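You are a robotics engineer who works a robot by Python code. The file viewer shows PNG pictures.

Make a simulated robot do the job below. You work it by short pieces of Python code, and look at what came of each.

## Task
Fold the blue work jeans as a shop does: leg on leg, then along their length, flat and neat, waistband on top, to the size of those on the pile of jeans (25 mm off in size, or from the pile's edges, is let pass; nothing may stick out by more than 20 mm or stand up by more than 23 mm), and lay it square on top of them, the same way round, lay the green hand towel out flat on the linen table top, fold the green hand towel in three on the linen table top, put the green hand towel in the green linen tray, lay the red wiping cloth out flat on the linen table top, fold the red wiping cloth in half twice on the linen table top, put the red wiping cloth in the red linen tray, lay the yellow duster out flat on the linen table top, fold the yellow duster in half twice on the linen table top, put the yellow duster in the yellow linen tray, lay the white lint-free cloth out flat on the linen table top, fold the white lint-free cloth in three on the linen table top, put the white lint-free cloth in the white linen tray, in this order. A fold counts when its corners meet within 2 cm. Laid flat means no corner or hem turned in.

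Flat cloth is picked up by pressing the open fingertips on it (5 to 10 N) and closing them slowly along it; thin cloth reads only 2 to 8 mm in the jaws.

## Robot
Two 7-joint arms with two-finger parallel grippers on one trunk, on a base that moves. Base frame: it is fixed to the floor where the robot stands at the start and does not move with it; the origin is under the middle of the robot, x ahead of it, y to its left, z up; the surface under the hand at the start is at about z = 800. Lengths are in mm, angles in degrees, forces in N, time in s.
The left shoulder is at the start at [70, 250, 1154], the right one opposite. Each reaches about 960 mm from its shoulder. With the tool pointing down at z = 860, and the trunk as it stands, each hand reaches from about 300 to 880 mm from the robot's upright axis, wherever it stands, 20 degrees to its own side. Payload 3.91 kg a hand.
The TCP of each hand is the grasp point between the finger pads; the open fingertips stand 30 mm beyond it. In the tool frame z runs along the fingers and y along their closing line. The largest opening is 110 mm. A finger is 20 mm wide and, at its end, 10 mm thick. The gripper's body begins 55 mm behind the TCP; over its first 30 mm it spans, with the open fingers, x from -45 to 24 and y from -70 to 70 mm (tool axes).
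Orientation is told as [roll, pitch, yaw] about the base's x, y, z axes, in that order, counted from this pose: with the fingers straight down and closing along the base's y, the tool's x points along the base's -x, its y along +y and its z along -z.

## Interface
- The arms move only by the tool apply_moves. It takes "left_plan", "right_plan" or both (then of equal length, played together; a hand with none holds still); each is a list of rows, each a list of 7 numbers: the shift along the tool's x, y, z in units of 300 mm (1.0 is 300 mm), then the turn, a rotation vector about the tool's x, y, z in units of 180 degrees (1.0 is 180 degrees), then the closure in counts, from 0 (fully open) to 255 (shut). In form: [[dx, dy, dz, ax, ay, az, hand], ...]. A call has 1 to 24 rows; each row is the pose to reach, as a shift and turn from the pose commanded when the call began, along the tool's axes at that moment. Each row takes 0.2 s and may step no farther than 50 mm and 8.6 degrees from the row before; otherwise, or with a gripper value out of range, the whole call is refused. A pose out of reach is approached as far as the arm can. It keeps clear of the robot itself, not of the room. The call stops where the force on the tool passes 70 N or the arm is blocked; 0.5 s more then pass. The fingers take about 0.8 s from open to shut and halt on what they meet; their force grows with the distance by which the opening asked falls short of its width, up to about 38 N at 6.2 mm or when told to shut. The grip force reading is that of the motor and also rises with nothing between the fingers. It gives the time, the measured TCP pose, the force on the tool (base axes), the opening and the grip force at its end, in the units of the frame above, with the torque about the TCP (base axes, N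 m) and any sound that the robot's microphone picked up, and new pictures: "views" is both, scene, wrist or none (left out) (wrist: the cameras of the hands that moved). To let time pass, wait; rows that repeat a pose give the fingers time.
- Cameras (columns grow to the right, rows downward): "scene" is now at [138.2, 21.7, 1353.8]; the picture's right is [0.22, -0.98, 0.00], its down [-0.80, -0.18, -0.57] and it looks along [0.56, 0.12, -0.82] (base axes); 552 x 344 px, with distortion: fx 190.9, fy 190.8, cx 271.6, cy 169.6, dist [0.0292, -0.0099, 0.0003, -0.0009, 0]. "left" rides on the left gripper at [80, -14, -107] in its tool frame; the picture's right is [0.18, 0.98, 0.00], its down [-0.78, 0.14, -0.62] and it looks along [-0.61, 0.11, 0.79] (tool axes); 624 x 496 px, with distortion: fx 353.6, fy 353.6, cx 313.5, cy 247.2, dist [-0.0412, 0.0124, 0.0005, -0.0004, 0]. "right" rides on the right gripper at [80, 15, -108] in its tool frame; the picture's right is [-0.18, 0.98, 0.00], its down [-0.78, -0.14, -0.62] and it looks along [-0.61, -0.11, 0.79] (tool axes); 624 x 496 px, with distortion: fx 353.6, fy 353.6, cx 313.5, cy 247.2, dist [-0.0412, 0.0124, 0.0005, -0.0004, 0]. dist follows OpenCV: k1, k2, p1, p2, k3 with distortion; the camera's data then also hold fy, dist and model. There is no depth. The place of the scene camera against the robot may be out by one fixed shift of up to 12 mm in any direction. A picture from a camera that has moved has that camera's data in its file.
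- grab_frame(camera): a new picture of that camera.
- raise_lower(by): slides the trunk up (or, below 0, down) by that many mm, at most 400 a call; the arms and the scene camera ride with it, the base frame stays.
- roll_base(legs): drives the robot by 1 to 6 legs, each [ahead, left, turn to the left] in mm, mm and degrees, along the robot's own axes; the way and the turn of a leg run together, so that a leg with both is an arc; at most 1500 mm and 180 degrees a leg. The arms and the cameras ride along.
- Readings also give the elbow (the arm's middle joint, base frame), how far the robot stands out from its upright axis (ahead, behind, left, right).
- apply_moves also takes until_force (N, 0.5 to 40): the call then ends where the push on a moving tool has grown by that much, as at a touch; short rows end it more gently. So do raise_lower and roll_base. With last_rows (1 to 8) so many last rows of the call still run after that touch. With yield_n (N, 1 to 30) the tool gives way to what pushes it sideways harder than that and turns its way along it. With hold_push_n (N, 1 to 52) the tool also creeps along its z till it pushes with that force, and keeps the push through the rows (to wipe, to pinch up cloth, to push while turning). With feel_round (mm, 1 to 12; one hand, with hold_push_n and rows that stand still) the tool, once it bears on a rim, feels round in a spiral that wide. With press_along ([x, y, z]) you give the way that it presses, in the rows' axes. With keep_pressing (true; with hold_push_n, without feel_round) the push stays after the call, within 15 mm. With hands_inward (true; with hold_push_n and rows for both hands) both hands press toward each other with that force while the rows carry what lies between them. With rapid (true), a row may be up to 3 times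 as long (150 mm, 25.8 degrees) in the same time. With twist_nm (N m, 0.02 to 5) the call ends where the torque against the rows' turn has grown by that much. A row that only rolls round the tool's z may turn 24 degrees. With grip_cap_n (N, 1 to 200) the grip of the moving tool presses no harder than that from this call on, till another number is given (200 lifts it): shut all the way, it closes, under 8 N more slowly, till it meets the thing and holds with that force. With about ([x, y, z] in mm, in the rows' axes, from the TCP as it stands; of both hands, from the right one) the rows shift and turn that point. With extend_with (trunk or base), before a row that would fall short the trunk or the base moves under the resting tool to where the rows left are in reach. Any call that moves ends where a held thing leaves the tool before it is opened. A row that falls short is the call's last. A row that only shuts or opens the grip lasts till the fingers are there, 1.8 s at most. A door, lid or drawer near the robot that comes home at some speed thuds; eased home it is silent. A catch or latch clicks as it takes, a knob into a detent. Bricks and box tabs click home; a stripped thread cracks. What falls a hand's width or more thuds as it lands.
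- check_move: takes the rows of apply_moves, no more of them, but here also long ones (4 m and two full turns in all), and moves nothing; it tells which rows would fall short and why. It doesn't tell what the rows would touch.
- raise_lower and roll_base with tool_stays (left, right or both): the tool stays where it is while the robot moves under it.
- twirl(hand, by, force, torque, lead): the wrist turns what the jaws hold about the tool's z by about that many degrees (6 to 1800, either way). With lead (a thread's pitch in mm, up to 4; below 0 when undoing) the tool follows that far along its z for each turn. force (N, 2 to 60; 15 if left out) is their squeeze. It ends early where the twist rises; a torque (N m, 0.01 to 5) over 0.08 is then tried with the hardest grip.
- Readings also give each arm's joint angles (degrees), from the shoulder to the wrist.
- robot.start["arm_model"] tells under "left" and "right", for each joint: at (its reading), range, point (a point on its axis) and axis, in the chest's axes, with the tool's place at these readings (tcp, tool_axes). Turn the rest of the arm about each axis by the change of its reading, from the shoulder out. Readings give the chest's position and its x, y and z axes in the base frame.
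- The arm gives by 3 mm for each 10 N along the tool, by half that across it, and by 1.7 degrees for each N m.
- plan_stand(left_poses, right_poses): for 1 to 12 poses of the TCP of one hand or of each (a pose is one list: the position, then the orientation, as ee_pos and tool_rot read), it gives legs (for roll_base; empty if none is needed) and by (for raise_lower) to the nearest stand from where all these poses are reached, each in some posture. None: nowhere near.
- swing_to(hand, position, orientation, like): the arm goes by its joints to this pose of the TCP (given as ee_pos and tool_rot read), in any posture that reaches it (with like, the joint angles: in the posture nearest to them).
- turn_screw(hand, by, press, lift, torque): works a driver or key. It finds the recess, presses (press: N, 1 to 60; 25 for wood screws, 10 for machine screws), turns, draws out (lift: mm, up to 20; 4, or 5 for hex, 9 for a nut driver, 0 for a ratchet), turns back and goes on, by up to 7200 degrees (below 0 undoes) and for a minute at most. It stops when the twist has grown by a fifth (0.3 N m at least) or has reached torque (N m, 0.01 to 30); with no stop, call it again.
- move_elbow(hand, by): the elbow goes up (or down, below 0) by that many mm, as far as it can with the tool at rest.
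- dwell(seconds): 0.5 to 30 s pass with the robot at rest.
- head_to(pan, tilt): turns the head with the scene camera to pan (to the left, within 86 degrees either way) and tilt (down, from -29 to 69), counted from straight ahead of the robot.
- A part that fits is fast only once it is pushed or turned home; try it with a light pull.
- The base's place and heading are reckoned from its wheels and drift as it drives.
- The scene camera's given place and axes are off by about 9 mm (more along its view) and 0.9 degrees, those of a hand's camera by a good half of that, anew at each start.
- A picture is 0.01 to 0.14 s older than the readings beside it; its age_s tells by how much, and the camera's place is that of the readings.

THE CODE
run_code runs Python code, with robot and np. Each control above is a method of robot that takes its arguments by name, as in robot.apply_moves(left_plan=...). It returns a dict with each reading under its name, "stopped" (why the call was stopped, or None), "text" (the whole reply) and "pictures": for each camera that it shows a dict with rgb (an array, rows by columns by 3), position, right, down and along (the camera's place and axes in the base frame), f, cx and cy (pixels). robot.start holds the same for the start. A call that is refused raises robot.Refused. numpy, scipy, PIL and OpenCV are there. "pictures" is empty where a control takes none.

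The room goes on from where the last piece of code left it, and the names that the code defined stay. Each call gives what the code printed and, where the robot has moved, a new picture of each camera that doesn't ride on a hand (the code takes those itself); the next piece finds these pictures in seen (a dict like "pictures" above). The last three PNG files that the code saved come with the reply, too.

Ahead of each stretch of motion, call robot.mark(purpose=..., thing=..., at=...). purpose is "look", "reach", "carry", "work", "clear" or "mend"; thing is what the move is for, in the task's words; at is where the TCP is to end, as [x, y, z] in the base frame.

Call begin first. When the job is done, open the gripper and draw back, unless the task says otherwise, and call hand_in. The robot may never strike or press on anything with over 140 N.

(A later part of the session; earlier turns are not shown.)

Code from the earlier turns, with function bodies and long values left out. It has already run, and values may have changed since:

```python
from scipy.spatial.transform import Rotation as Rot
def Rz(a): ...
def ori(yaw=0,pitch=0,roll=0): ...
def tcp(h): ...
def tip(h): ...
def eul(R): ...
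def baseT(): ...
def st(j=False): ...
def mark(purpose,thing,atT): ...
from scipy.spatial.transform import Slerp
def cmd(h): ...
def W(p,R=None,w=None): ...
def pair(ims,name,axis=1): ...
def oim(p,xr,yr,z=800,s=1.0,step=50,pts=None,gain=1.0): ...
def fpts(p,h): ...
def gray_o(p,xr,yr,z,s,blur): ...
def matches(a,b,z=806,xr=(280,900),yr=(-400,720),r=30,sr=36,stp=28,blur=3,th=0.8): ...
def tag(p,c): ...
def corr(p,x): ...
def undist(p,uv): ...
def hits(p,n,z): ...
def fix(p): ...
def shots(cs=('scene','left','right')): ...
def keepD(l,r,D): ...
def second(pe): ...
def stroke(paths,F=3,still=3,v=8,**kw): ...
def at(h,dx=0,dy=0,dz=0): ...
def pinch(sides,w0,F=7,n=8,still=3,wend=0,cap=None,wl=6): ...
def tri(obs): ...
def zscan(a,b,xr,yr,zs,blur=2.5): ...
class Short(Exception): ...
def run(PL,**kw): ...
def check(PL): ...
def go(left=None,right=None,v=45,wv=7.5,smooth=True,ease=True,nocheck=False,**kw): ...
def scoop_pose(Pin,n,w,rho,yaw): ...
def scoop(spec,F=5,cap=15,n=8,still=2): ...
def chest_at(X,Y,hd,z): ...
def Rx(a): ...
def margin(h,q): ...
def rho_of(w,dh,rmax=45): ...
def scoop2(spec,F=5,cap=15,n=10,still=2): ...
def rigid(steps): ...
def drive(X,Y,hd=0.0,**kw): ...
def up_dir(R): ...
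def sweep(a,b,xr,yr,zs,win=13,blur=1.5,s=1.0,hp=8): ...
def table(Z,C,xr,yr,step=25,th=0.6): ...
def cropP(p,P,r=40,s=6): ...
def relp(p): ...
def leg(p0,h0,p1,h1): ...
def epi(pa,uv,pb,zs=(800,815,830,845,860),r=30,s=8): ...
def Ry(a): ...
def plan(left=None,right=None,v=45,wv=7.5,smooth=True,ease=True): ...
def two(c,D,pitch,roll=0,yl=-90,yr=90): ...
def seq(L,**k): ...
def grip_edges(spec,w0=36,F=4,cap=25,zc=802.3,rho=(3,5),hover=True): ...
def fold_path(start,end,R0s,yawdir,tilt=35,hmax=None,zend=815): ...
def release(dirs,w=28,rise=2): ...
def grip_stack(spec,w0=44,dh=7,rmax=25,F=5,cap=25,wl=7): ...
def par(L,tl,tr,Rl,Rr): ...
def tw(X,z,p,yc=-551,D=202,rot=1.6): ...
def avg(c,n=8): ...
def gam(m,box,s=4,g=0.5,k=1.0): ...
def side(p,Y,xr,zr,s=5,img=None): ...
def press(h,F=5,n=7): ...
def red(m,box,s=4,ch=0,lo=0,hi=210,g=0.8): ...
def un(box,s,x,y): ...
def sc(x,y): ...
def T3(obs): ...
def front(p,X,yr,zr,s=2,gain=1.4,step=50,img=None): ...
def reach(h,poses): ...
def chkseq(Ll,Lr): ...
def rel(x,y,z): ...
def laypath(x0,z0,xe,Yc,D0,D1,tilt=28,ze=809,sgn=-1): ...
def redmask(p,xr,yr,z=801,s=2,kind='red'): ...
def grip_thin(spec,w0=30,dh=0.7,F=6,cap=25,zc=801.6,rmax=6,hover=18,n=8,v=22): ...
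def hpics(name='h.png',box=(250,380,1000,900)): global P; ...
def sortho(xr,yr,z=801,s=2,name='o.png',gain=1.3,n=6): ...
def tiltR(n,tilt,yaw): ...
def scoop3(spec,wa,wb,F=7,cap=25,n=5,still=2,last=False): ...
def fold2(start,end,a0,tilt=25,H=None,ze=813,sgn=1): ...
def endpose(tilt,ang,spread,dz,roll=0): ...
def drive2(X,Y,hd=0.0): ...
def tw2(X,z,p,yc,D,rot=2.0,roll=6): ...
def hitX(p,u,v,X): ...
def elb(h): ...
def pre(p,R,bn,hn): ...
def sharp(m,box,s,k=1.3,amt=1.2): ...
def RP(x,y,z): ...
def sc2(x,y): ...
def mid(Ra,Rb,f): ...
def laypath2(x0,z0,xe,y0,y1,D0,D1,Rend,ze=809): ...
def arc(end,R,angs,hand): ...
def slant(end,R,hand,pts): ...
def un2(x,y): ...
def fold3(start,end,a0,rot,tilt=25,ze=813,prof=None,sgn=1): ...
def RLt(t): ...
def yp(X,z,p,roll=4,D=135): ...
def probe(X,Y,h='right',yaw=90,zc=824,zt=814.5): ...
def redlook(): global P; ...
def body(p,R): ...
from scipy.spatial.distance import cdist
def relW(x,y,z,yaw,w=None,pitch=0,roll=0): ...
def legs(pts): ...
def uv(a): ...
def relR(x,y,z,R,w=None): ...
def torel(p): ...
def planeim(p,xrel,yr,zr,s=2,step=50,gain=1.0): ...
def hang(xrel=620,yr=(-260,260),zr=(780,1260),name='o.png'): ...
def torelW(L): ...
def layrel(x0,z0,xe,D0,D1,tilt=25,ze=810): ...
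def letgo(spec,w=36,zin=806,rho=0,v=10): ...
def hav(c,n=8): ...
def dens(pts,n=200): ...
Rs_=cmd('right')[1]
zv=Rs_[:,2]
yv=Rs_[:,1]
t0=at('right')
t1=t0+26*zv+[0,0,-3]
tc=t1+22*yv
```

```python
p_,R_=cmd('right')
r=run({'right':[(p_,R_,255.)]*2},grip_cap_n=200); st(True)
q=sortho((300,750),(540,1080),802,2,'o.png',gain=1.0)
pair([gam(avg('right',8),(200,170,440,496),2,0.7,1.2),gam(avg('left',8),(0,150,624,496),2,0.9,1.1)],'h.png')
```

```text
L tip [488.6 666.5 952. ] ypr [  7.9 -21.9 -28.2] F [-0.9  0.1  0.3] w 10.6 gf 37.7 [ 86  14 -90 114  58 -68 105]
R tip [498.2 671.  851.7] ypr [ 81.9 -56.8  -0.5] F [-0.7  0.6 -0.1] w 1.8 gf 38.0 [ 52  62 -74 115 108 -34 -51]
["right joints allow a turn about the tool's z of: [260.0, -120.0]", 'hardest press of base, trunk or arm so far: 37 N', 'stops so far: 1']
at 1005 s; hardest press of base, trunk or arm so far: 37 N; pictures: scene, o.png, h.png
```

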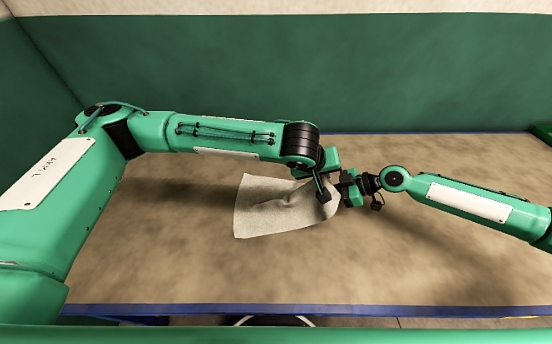

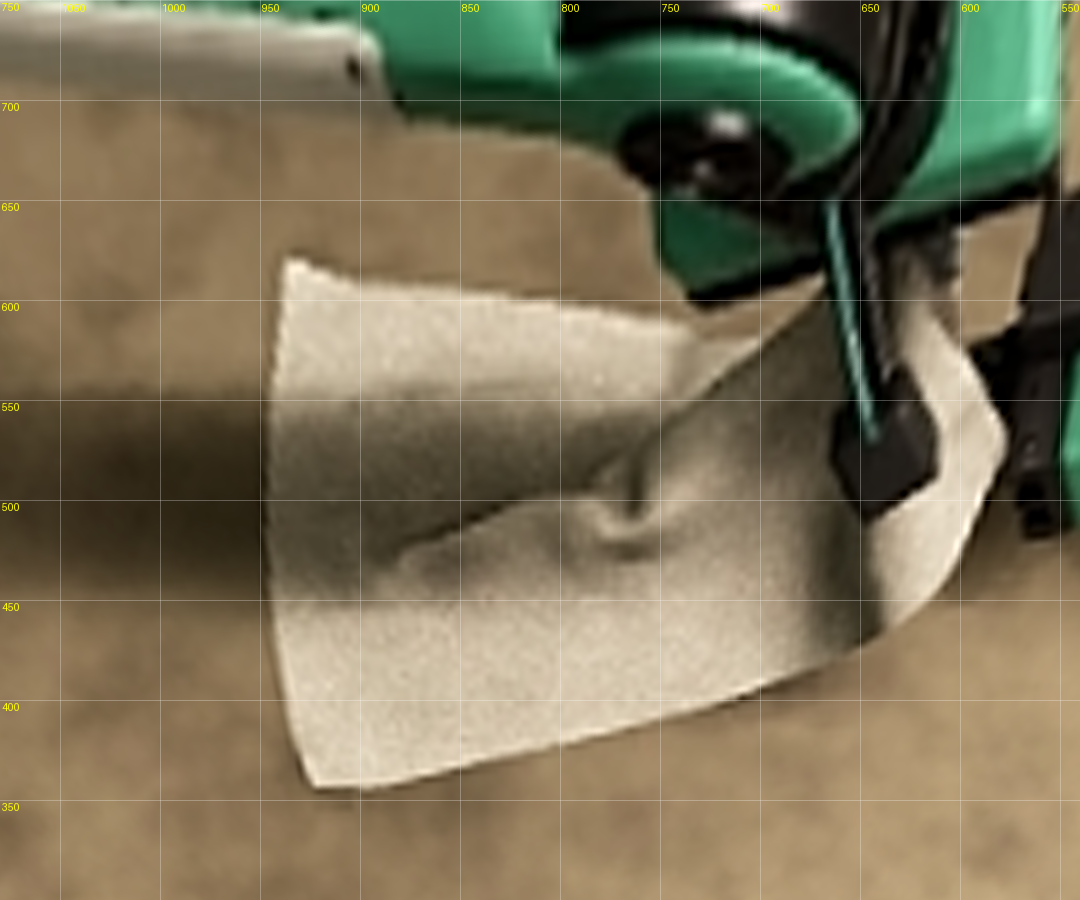

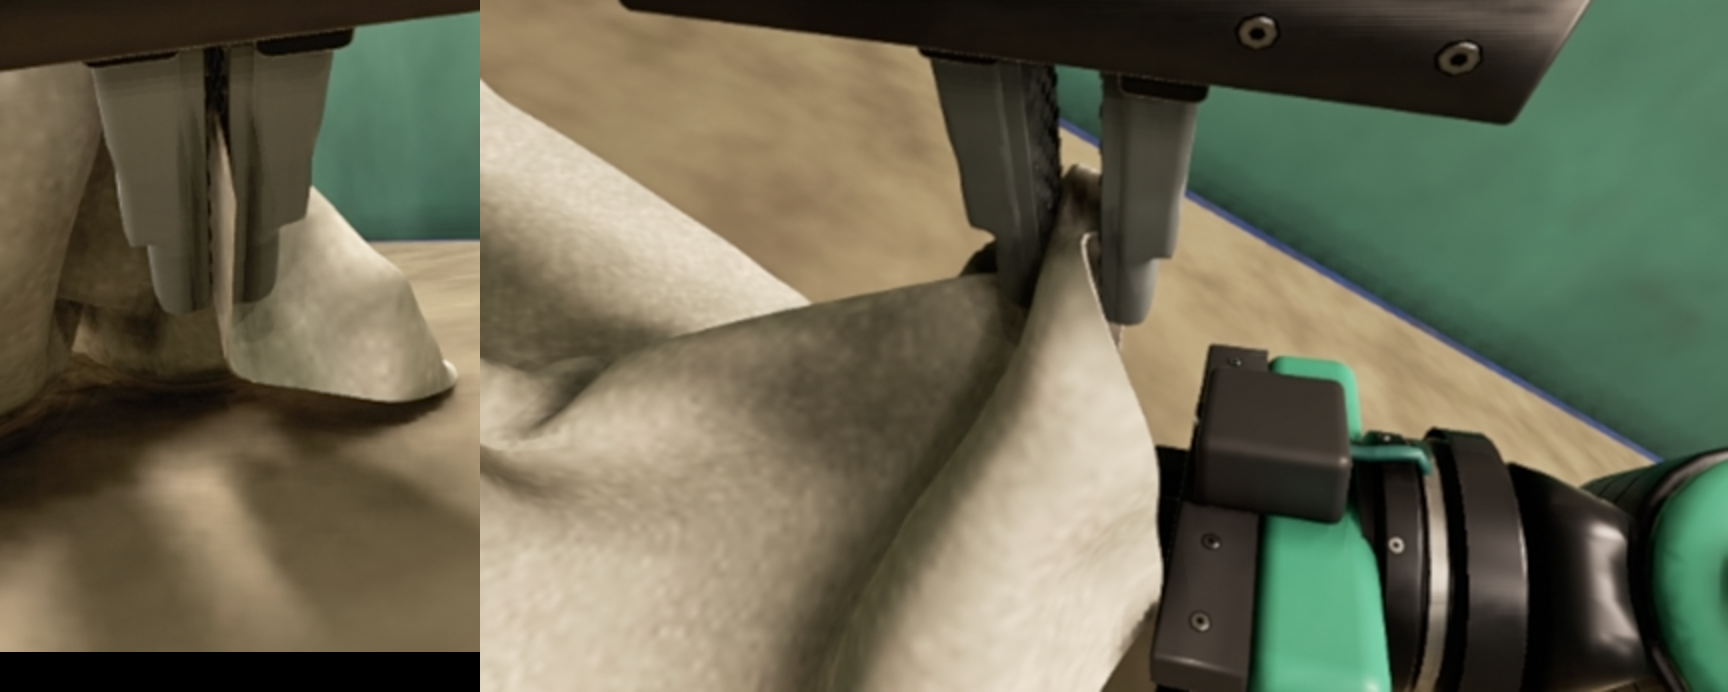

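```python
Ra=cmd('right')[1]; La=cmd('left')[1]
Rb=scoop_pose([0,0,0],uv(-80),0,38,190)[1]
Lb=Rz(3)@Ry(-16)@Rx(12)@ori(0)
sr=Slerp([0,1],Rot.from_matrix([Ra,Rb])); sl=Slerp([0,1],Rot.from_matrix([La,Lb]))
Rw=[W([535,655,856],sr(0.3).as_matrix()),W([580,625,850],sr(0.65).as_matrix()),W([608,592,832],sr(0.92).as_matrix()),W([620,566,814],Rb)]
Lw=[W([480,650,930],sl(0.15).as_matrix()),W([493,615,885],sl(0.5).as_matrix()),W([511,572,840],sl(0.85).as_matrix()),W([524,541,810],Lb)]
PL=plan(Lw,Rw,18,6); print(check(PL))
for a,b in zip(PL['left'],PL['right']):
    ta=a[0]+30*a[1][:,2]; tb=b[0]+30*b[1][:,2]
    pa=ta-12*a[1][:,2]; pb=tb-40*b[1][:,2]
    print(np.round(ta),np.round(tb),'tips',round(np.linalg.norm(ta-tb)),'hem',round(np.linalg.norm(pa-pb)),'clear',round(cdist(body(ta,a[1]),body(tb,b[1])).min()),'low',round(body(tb,b[1])[:,2].min()),'cam',round((b[0]+b[1]@np.array([80,15,-108.]))[2]))
ta=tip('left'); tb=tip('right'); print(np.linalg.norm(ta-tb),np.linalg.norm(ta-12*La[:,2]-tb+40*Ra[:,2]))
```

```text
left hand would fall short: row 19, 20 (row 19: the arm would meet the robot's body; short by 10.0 mm and 1.0 degrees; no clear posture reaches the last pose from here; it does with the base -71.0 mm ahead and -71.0 to the left and the trunk moved by -150.0; with extend_with the robot looks for a place from which the rows are in reach)
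[487. 665. 951.] [502. 670. 852.] tips 99 hem 94 clear 29 low 844 cam 861
[484. 663. 947.] [508. 667. 854.] tips 97 hem 91 clear 28 low 844 cam 863
[482. 660. 943.] [515. 665. 855.] tips 95 hem 90 clear 28 low 844 cam 865
[481. 657. 939.] [522. 661. 855.] tips 93 hem 90 clear 30 low 844 cam 868
[480. 653. 934.] [529. 658. 856.] tips 92 hem 90 clear 32 low 844 cam 871
[480. 649. 929.] [536. 654. 856.] tips 92 hem 91 clear 34 low 844 cam 874
[481. 645. 923.] [543. 650. 856.] tips 92 hem 92 clear 36 low 843 cam 878
[482. 640. 917.] [551. 646. 855.] tips 92 hem 93 clear 40 low 842 cam 882
[485. 634. 909.] [559. 641. 854.] tips 93 hem 94 clear 43 low 841 cam 887
[487. 628. 901.] [566. 636. 853.] tips 93 hem 96 clear 48 low 840 cam 892
[490. 622. 893.] [573. 631. 852.] tips 93 hem 97 clear 53 low 839 cam 897
[493. 615. 885.] [580. 625. 850.] tips 94 hem 99 clear 52 low 837 cam 902
[496. 608. 877.] [586. 619. 848.] tips 95 hem 101 clear 48 low 836 cam 907
[499. 599. 868.] [592. 613. 845.] tips 97 hem 102 clear 44 low 833 cam 912
[503. 590. 858.] [598. 606. 841.] tips 98 hem 104 clear 41 low 829 cam 915
[507. 580. 848.] [604. 599. 836.] tips 99 hem 105 clear 39 low 826 cam 918
[512. 570. 838.] [609. 590. 831.] tips 99 hem 106 clear 38 low 821 cam 920
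[517. 558. 827.] [614. 581. 825.] tips 100 hem 106 clear 37 low 815 cam 918
[522. 547. 816.] [618. 571. 818.] tips 100 hem 106 clear 33 low 809 cam 915
[524. 541. 810.] [620. 566. 814.] tips 99 hem 106 clear 32 low 805 cam 914
100.85138019721413 94.8767101674942
at 1005 s; hardest press of base, trunk or arm so far: 37 N; pictures: scene
```

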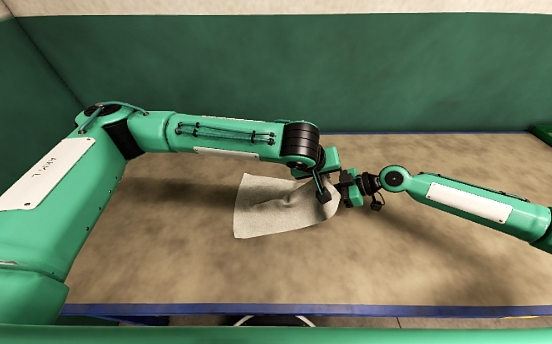

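```python
mark('mend','white lint-free cloth',[620,545,838])
r=drive(-15,688,2.8,tool_stays='both'); print(baseT()); st(True)
Lw[-1]=W([528,541,810],Lb); Lw[-2]=W([514,572,840],Lw[-2][1])
PL=plan(Lw,Rw,18,6); print(check(PL))
```

```text
(array([-16.40544281, 687.05341237]), 3.0, array([ -12.30168954,  686.15385187, 1155.1       ]), np.float64(2.827795032103146))
L tip [489.1 667.2 952.7] ypr [  7.8 -21.9 -28.2] F [ 0.1  0.2 -0.5] w 10.6 gf 38.1 [ 86  29 -90 124  60 -66 100]
R tip [498.4 672.  851.9] ypr [ 81.8 -56.8  -0.5] F [-0.3  0.2 -0.5] w 1.8 gf 38.3 [ 58  50 -81 116  87 -31 -27]
['hardest press of base, trunk or arm so far: 37 N', 'stops so far: 1']
every row is in reach
at 1008 s; hardest press of base, trunk or arm so far: 37 N; pictures: scene
```

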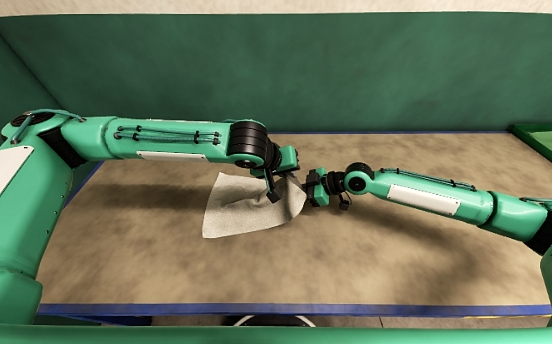

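```python
Rw[-1]=W([620,566,816],Rb)
go(Lw,Rw,v=18,wv=6); st(True)
q=sortho((300,750),(460,1000),802,2,'o.png',gain=1.0)
pair([gam(avg('left',8),(0,130,624,496),1,0.9,1.1),gam(avg('right',8),(0,130,624,496),1,0.8,1.1)],'h.png')
```

```text
L tip [528.5 541.9 809.2] ypr [  2.9 -15.9  12. ] F [ 0.2 -0.6 -0.7] w 10.3 gf 37.8 [  83  -13 -103   76   70  -90   93]
R tip [618.5 567.1 815.6] ypr [-170.1    0.   -37.9] F [ 0.2 -1.   1.2] w 1.8 gf 38.4 [  62   42  -72   85  104  -68 -155]
["left joints allow a turn about the tool's z of: [260.0, -100.0]", "right joints allow a turn about the tool's z of: [360.0, -10.0]", 'hardest press of base, trunk or arm so far: 37 N', 'stops so far: 1']
at 1012 s; hardest press of base, trunk or arm so far: 37 N; pictures: scene, o.png, h.png
```

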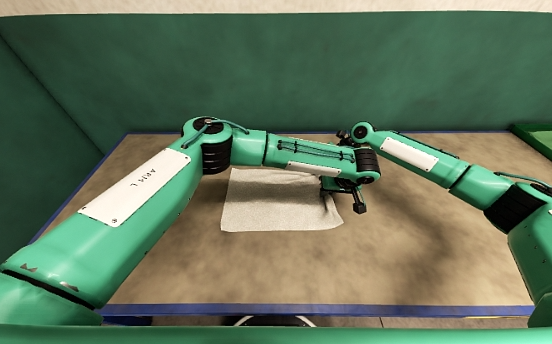

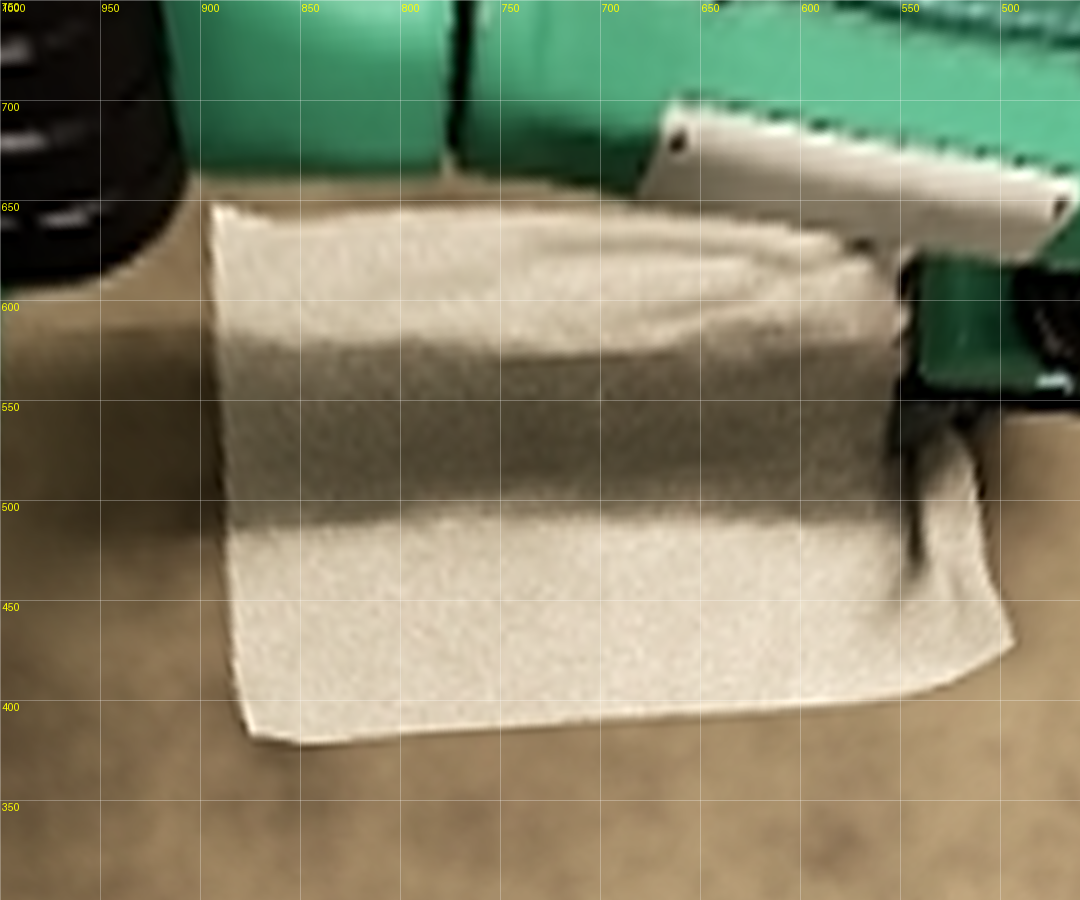

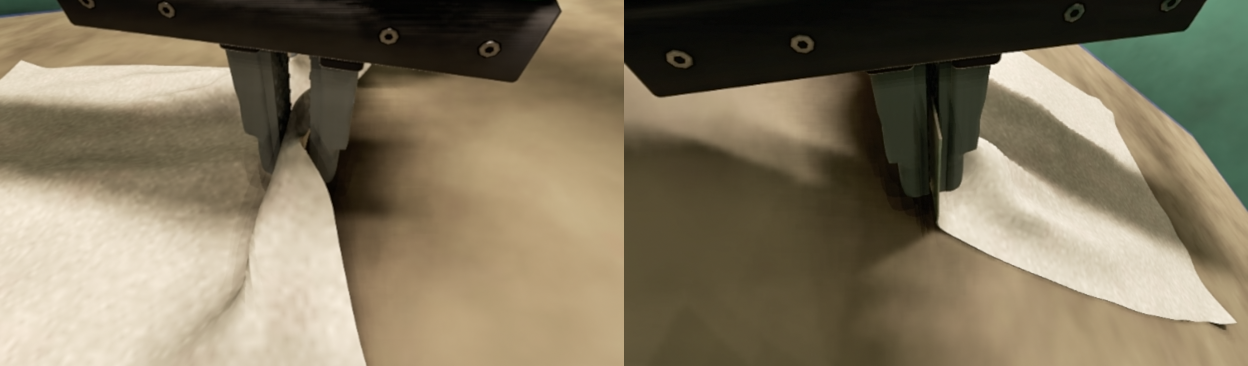

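```python
l0=at('left'); Lr=cmd('left')[1]; nL=uv(-87)
Lv=Rz(3)@Ry(-10)@ori(0)
mark('clear','white lint-free cloth',[430,520,880])
go(left=[W(l0+8*nL+[0,0,1],Slerp([0,1],Rot.from_matrix([Lr,Lv]))(0.6).as_matrix(),28),W(l0+21*nL+[0,0,0],Lv,54),W(l0+21*nL+[-8,0,30],Lv,56),W([425,510,856],ori(-35),50)],v=20,wv=7)
mark('mend','white lint-free cloth',[642,540,838])
go(right=[W([634,561,816],Rb),W([642,556,814],Rb)],v=8); st()
q=sortho((300,750),(460,1000),802,2,'o.png',gain=1.0)
pair([gam(avg('left',8),(0,130,624,496),1,0.9,1.1),gam(avg('right',8),(0,130,624,496),1,0.8,1.1)],'h.png')
```

```text
L tip [423.7 510.3 856.5] ypr [-34.7   0.1   0.4] F [0.7 0.4 0.5] w 50.5 gf 0.1 
R tip [641.7 556.1 813.3] ypr [-1.697e+02 -1.000e-01 -3.820e+01] F [-0.   1.  -0.5] w 1.8 gf 37.5 
["right joints allow a turn about the tool's z of: [360.0, -10.0]", 'hardest press of base, trunk or arm so far: 37 N', 'stops so far: 1']
at 1017 s; hardest press of base, trunk or arm so far: 37 N; pictures: scene, o.png, h.png
```

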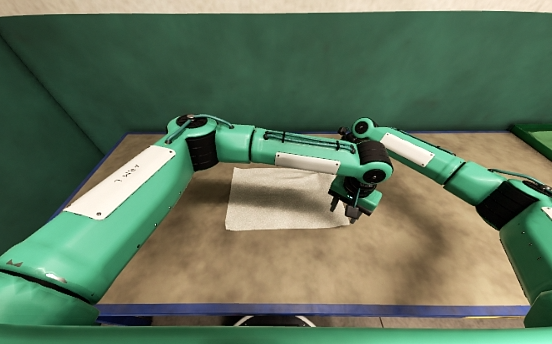

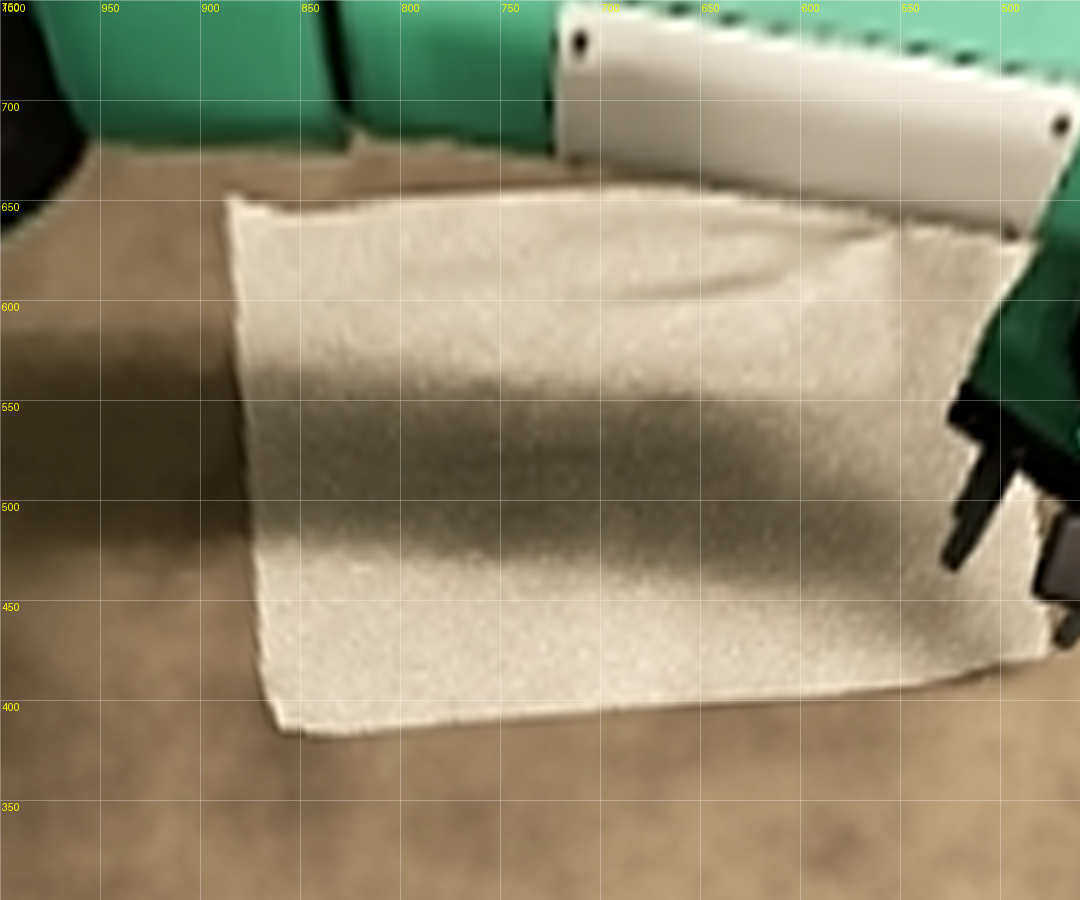

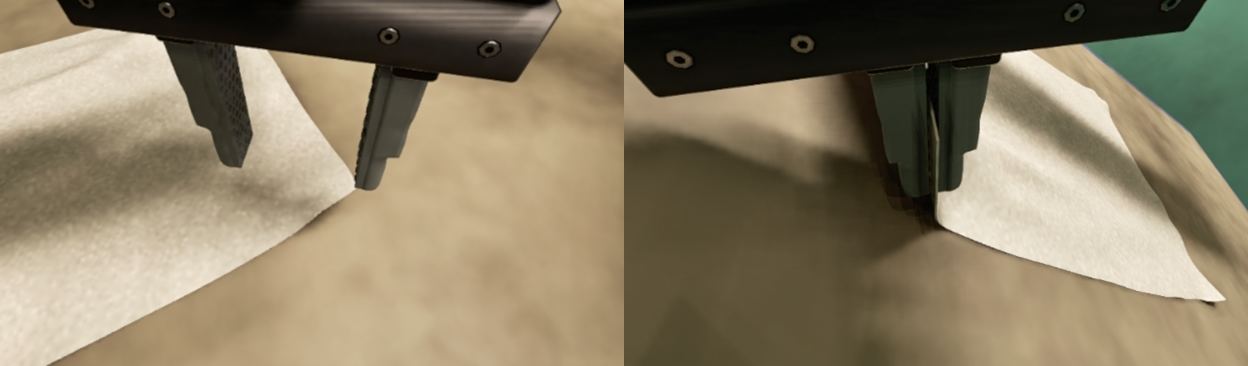

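```python
mark('clear','white lint-free cloth',[648,520,870])
letgo({'right':(uv(-80),190,38)},w=72,zin=805,v=12)
im0=gam(avg('right',8),(130,170,500,470),2,0.8,1.1)
go(right=[W(at('right',4,-2,20),ori(196),66),W([662,510,842],ori(226),56)],v=25); st()
q=hav('right')
pair([im0,gam(avg('right',8),(130,170,500,470),2,0.8,1.1)],'h.png')
oim(q,(590,700),(460,590),801.5,6,10).save('o.png')
```

```text
Traceback (most recent call last):
  File "code380", line 4, in <module>
    go(right=[W(at('right',4,-2,20),ori(196),66),W([662,510,842],ori(226),56)],v=25); st()
    ~~^^^^^^^^^^^^^^^^^^^^^^^^^^^^^^^^^^^^^^^^^^^^^^^^^^^^^^^^^^^^^^^^^^^^^^^^^^^^^^
  File "code32", line 9, in go
    if 'every row is in reach' not in t: raise Short('NOT MOVED: '+t)
                                         ^^^^^^^^^^^^^^^^^^^^^^^^^^^^
Short: NOT MOVED: right hand would fall short: row 6 (row 6: joint 7 at its end (1 is at the shoulder); short by 1.0 mm and 3.0 degrees; another posture of the arm reaches the last pose; with extend_with the robot looks for a place from which the rows are in reach)
at 1019 s; hardest press of base, trunk or arm so far: 37 N; pictures: scene
```

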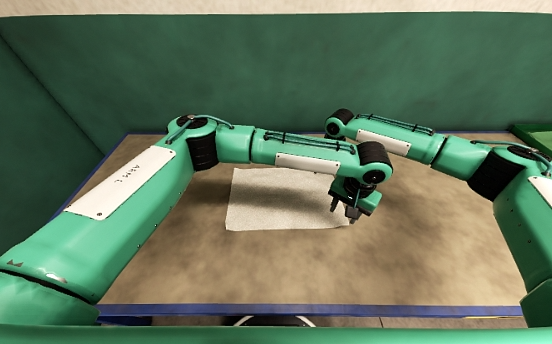

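```python
go(right=[W(at('right',4,-2,20),ori(196),66),W([662,510,842],ori(220),56)],v=25); st(True)
q=hav('right')
pair([im0,gam(avg('right',8),(130,170,500,470),2,0.8,1.1)],'h.png')
ql=hav('left')
pair([oim(q,(590,700),(460,590),801.5,6,10),oim(ql,(380,490),(450,580),801.5,6,10)],'o.png')
```

```text
L tip [423.8 510.4 856.6] ypr [-34.7   0.1   0.4] F [-0.9 -0.1  0.4] w 50.5 gf 0.1 [ 83  -9 -95  89  83 -86  61]
R tip [662.8 510.  841.6] ypr [-139.8   -0.4   -0.3] F [ 1.   0.5 -0.1] w 55.7 gf 0.1 [  79   36  -87   82   82  -86 -170]
["right joints allow a turn about the tool's z of: [350.0, 0.0]", 'hardest press of base, trunk or arm so far: 37 N', 'stops so far: 1']
at 1020 s; hardest press of base, trunk or arm so far: 37 N; pictures: scene, h.png, o.png
```

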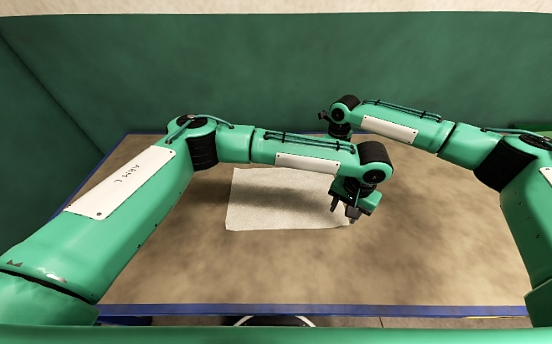

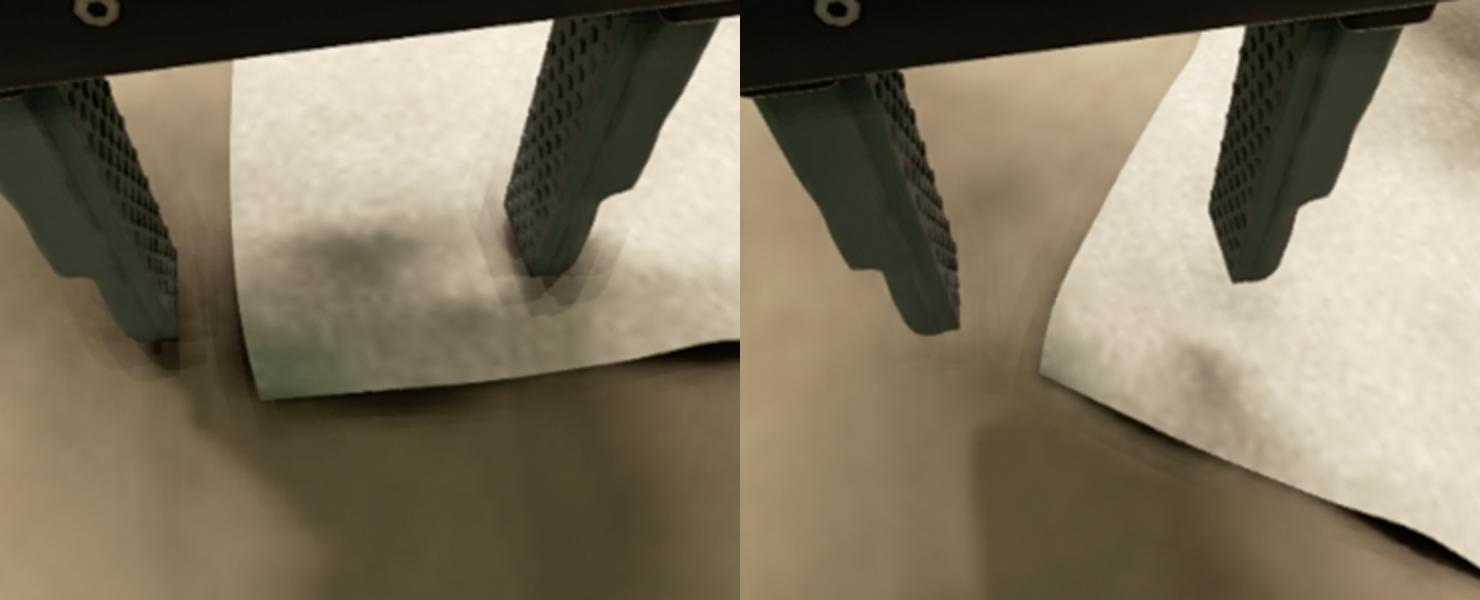

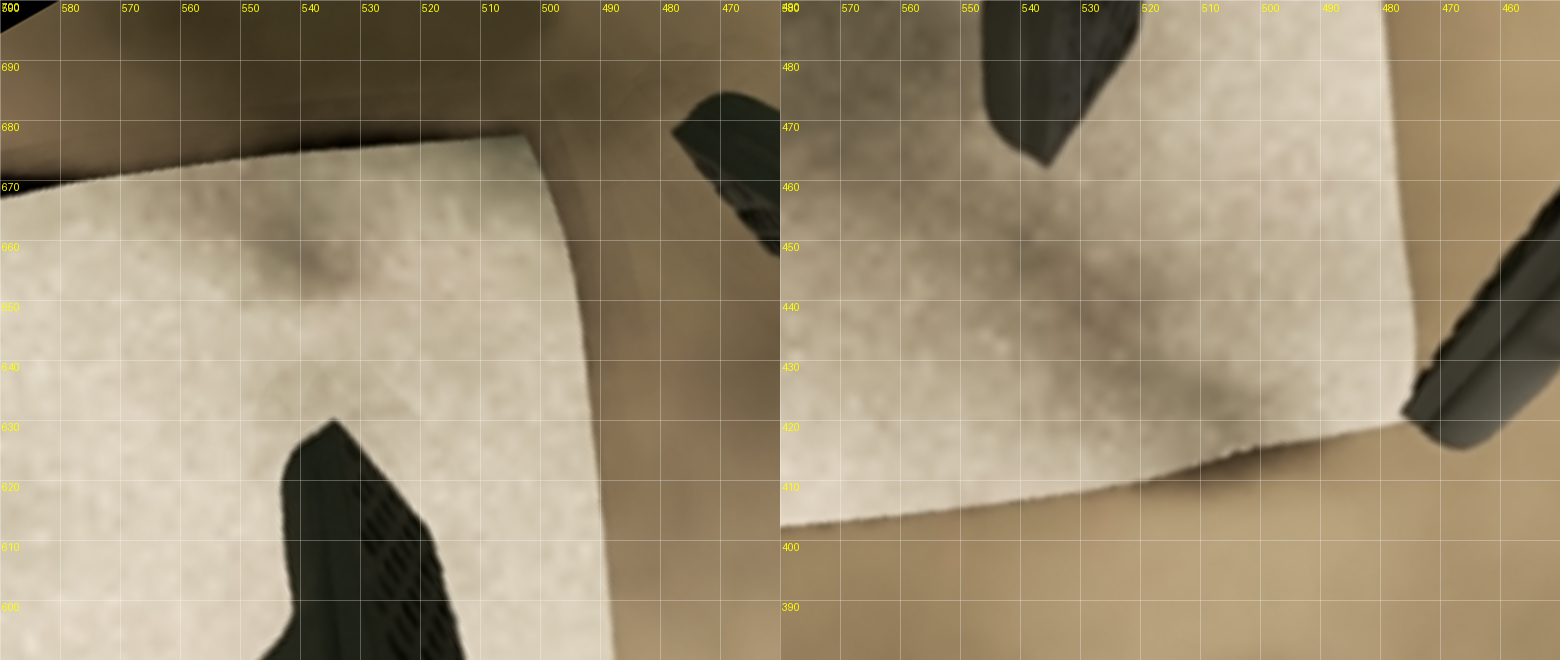

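```python
NR=np.array([420,475,802.4]); FR=np.array([678,501,802.6])
nl=uv(-129.6); nr=uv(-47)
tL,RL=scoop_pose(NR-26*nl,nl,38,rho_of(38,0.3),-39.6)
tR,RR=scoop_pose(FR-26*uv(-41),uv(-49.5),38,rho_of(38,0.3),220.5); nr=uv(-49.5)
mark('reach','white lint-free cloth',tL+[0,0,30])
go(left=[W(tL+[0,0,15],RL,38),W(tL,RL,38)],right=[W(tR+[0,0,15],RR,38),W(tR,RR,38)],v=20,ease=False)
r=scoop3({'left':(nl,0.3,10,-39.6),'right':(nr,0.3,10,220.5)},38,0,F=7,cap=200,n=6,still=4,last=True); st()
pair([gam(avg('left',8),(200,220,380,400),4,0.8,1.1),gam(avg('right',8),(230,230,410,410),4,0.7,1.2)],'h.png')
```

```text
L tip [424.7 479.7 800.9] ypr [-39.8   0.    0.4] F [1.  0.2 3.6] w 39.0 gf 0.4 [  79  -14 -100   81   80  -82   54]
R tip [670.3 504.4 800. ] ypr [-1.394e+02  1.000e-01 -5.000e-01] F [0.2 0.6 3.2] w 38.9 gf 0.5 [  80   35  -93   79   84  -79 -172]
['right hand out of reach, approached as far as the arm can: row 1 (row 1: joint 7 at its end (1 is at the shoulder); short by 0.0 mm and 0.0 degrees)', "left joints allow a turn about the tool's z of: [220.0, -120.0]", "right joints allow a turn about the tool's z of: [340.0, 0.0]", 'hardest press of base, trunk or arm so far: 37 N', 'stops so far: 1']
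Traceback (most recent call last):
  File "code382", line 7, in <module>
    r=scoop3({'left':(nl,0.3,10,-39.6),'right':(nr,0.3,10,220.5)},38,0,F=7,cap=200,n=6,still=4,last=True); st()
  File "code158", line 10, in scoop3
    return run(PL,grip_cap_n=cap,hold_push_n=F)
  File "code30", line 10, in run
    st(True); raise Short(r['text'].split('\n')[-3:])
              ^^^^^^^^^^^^^^^^^^^^^^^^^^^^^^^^^^^^^^^
Short: ['head pan, tilt: [0.0, 47.0]', 'hardest press of base, trunk or arm so far: 37 N', 'stops so far: 1']
at 1022 s; hardest press of base, trunk or arm so far: 37 N; pictures: scene
```

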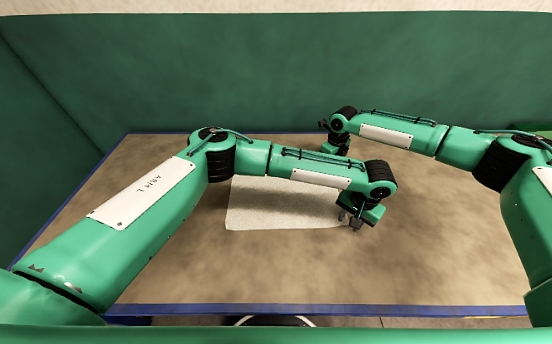

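```python
nr=uv(-53.5)
tR,RR=scoop_pose(FR-26*uv(-43),nr,38,rho_of(38,0.3),216.5)
go(right=[W(at('right',0,0,3.5)),W(tR+[0,0,0.5],RR,38)],v=8,ease=False)
r=scoop3({'left':(nl,0.3,10,-39.6),'right':(nr,0.3,10,216.5)},38,0,F=7,cap=200,n=6,still=4,last=True); st()
pair([gam(avg('left',8),(200,220,380,400),4,0.8,1.1),gam(avg('right',8),(230,230,410,410),4,0.7,1.2)],'h.png')
```

```text
L tip [435.6 491.7 801. ] ypr [-39.5   0.    2.1] F [-0.7 -0.5  7.1] w 1.8 gf 38.1 
R tip [659.9 516.9 801.6] ypr [-143.9    0.3   -1.5] F [-1.3 -1.2  6.2] w 1.8 gf 38.2 
["left joints allow a turn about the tool's z of: [220.0, -120.0]", "right joints allow a turn about the tool's z of: [340.0, 0.0]", 'hardest press of base, trunk or arm so far: 37 N', 'stops so far: 1']
at 1025 s; hardest press of base, trunk or arm so far: 37 N; pictures: scene, h.png
```

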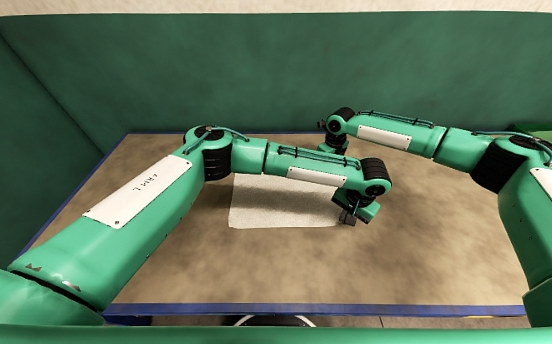

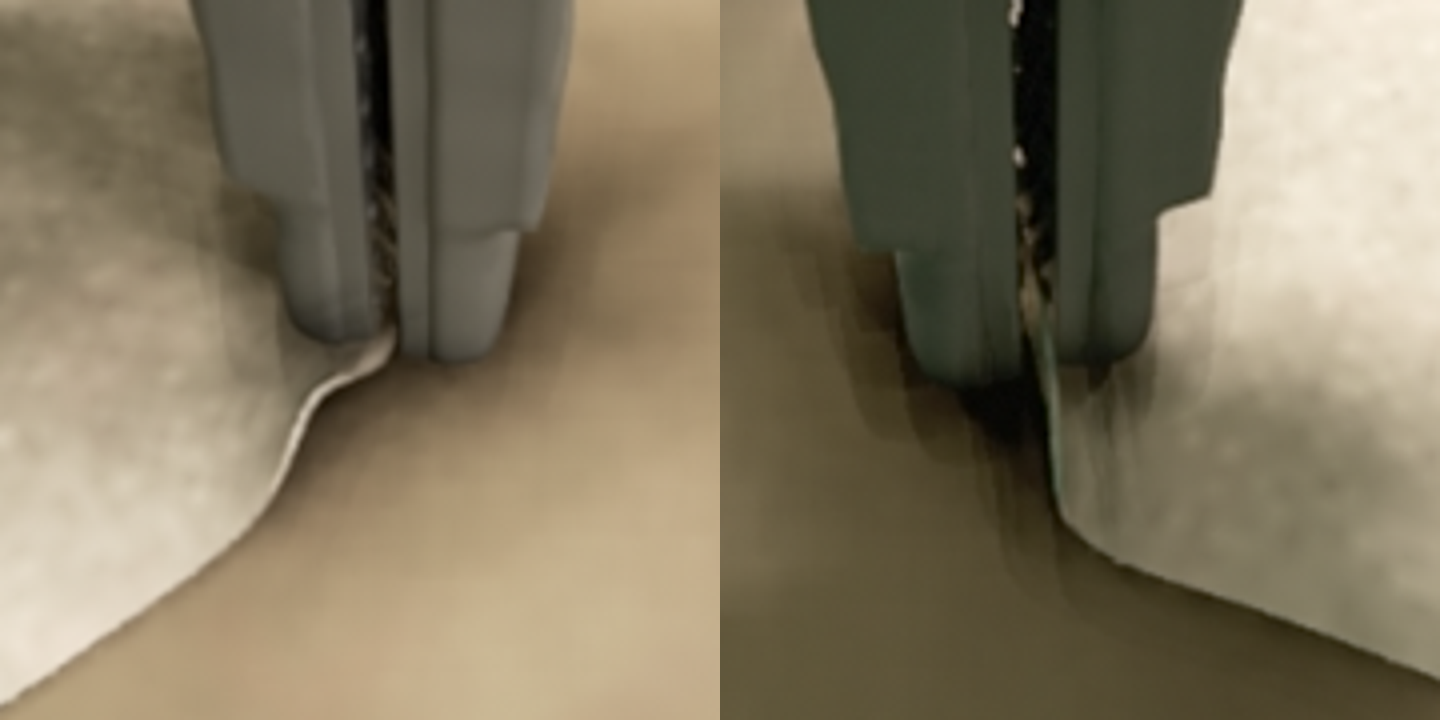

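```python
q=sortho((340,720),(440,940),801.5,2.5,'o.png',gain=1.0)
pair([gam(avg('left',8),(0,130,624,496),1,0.9,1.1),gam(avg('right',8),(0,130,624,496),1,0.8,1.1)],'h.png')
```

```text
at 1025 s; hardest press of base, trunk or arm so far: 37 N; pictures: o.png, h.png
```

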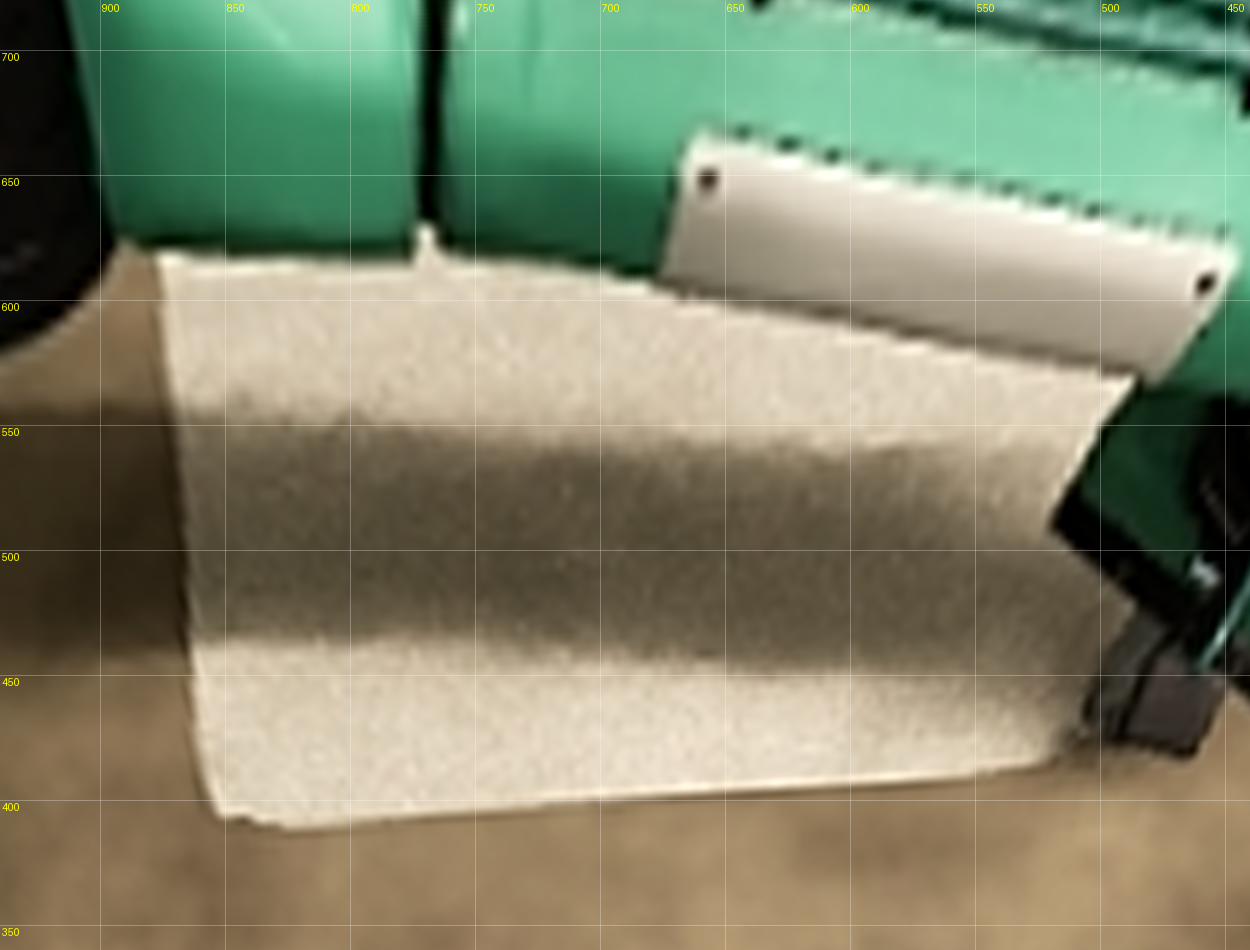

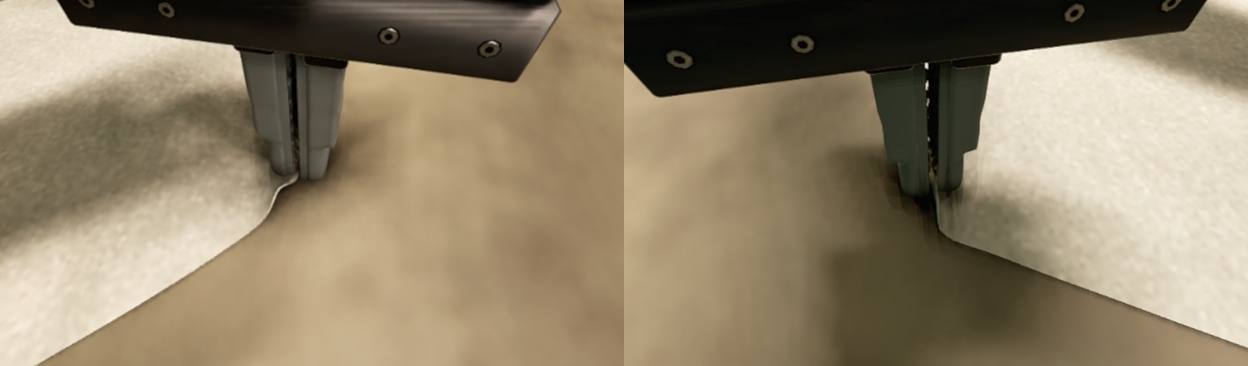

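```python
O=np.array([386,857.5]); eu=np.array([0.082,-0.9966]); ev=np.array([0.9966,0.082])
def uvp(u,v): return O+u*eu+v*ev
start={'left':tip('left'),'right':tip('right')}; end={'left':uvp(151,19),'right':uvp(154,243)}
F=fold3(start,end,45,94.7,tilt=25)
# the right wrist starts 14 degrees short of the diagonal
F['right'][0]=W(F['right'][0][0],Rz(-13)@F['right'][0][1]); F['right'][1]=W(F['right'][1][0],Rz(-6)@F['right'][1][1])
for a,b in zip(F['left'],F['right']): print(np.round(a[0]),np.round(eul(a[1])),np.round(b[0]),np.round(eul(b[1])))
PL=plan(F['left'],F['right'],18,6.5); print(len(PL['left']),check(PL))
```

```text
[435. 498. 814.] [-38.  -0.   8.] [659. 523. 813.] [-146.   -0.   -8.]
[432. 535. 854.] [-22.  -3.   4.] [656. 558. 852.] [-154.   -3.   -4.]
[429. 574. 891.] [-4. -6. -1.] [653. 596. 887.] [-166.   -6.    1.]
[426. 600. 908.] [ 5. -8. -8.] [650. 620. 903.] [-175.   -8.    7.]
[424. 626. 891.] [ 16.  -6. -14.] [648. 645. 887.] [173.  -6.  14.]
[421. 665. 853.] [ 34.  -2. -21.] [645. 683. 851.] [155.  -2.  21.]
[419. 693. 824.] [ 47.  -0. -25.] [642. 709. 823.] [142.  -0.  25.]
18 every row is in reach
at 1025 s; hardest press of base, trunk or arm so far: 37 N; pictures: scene
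```

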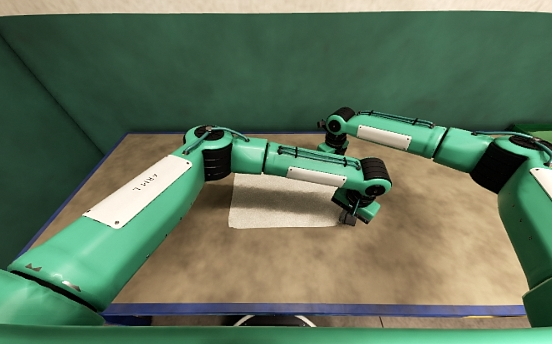

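```python
mark('work','white lint-free cloth',np.r_[end['left'],838]+[-9,9,0])
go(F['left'],F['right'],v=18,wv=6.5); st(True)
q=sortho((340,720),(480,940),801.5,2.5,'o.png',gain=1.0)
pair([gam(avg('left',8),(0,130,624,496),1,0.9,1.1),gam(avg('right',8),(0,130,624,496),1,0.8,1.1)],'h.png')
```

```text
L tip [418.  695.1 823.3] ypr [ 47.4  -0.3 -25.3] F [-0.3 -0.6  0.3] w 1.5 gf 37.9 [ 68  28 -92 127  46 -78 146]
R tip [642.4 709.7 820.1] ypr [142.2  -0.4  25.5] F [-0.5 -0.5 -0.3] w 1.8 gf 38.1 [  81   -4  -97   44   89 -104  -91]
["left joints allow a turn about the tool's z of: [360.0, -90.0]", "right joints allow a turn about the tool's z of: [260.0, -80.0]", 'hardest press of base, trunk or arm so far: 37 N', 'stops so far: 1']
at 1030 s; hardest press of base, trunk or arm so far: 37 N; pictures: scene, o.png, h.png
```

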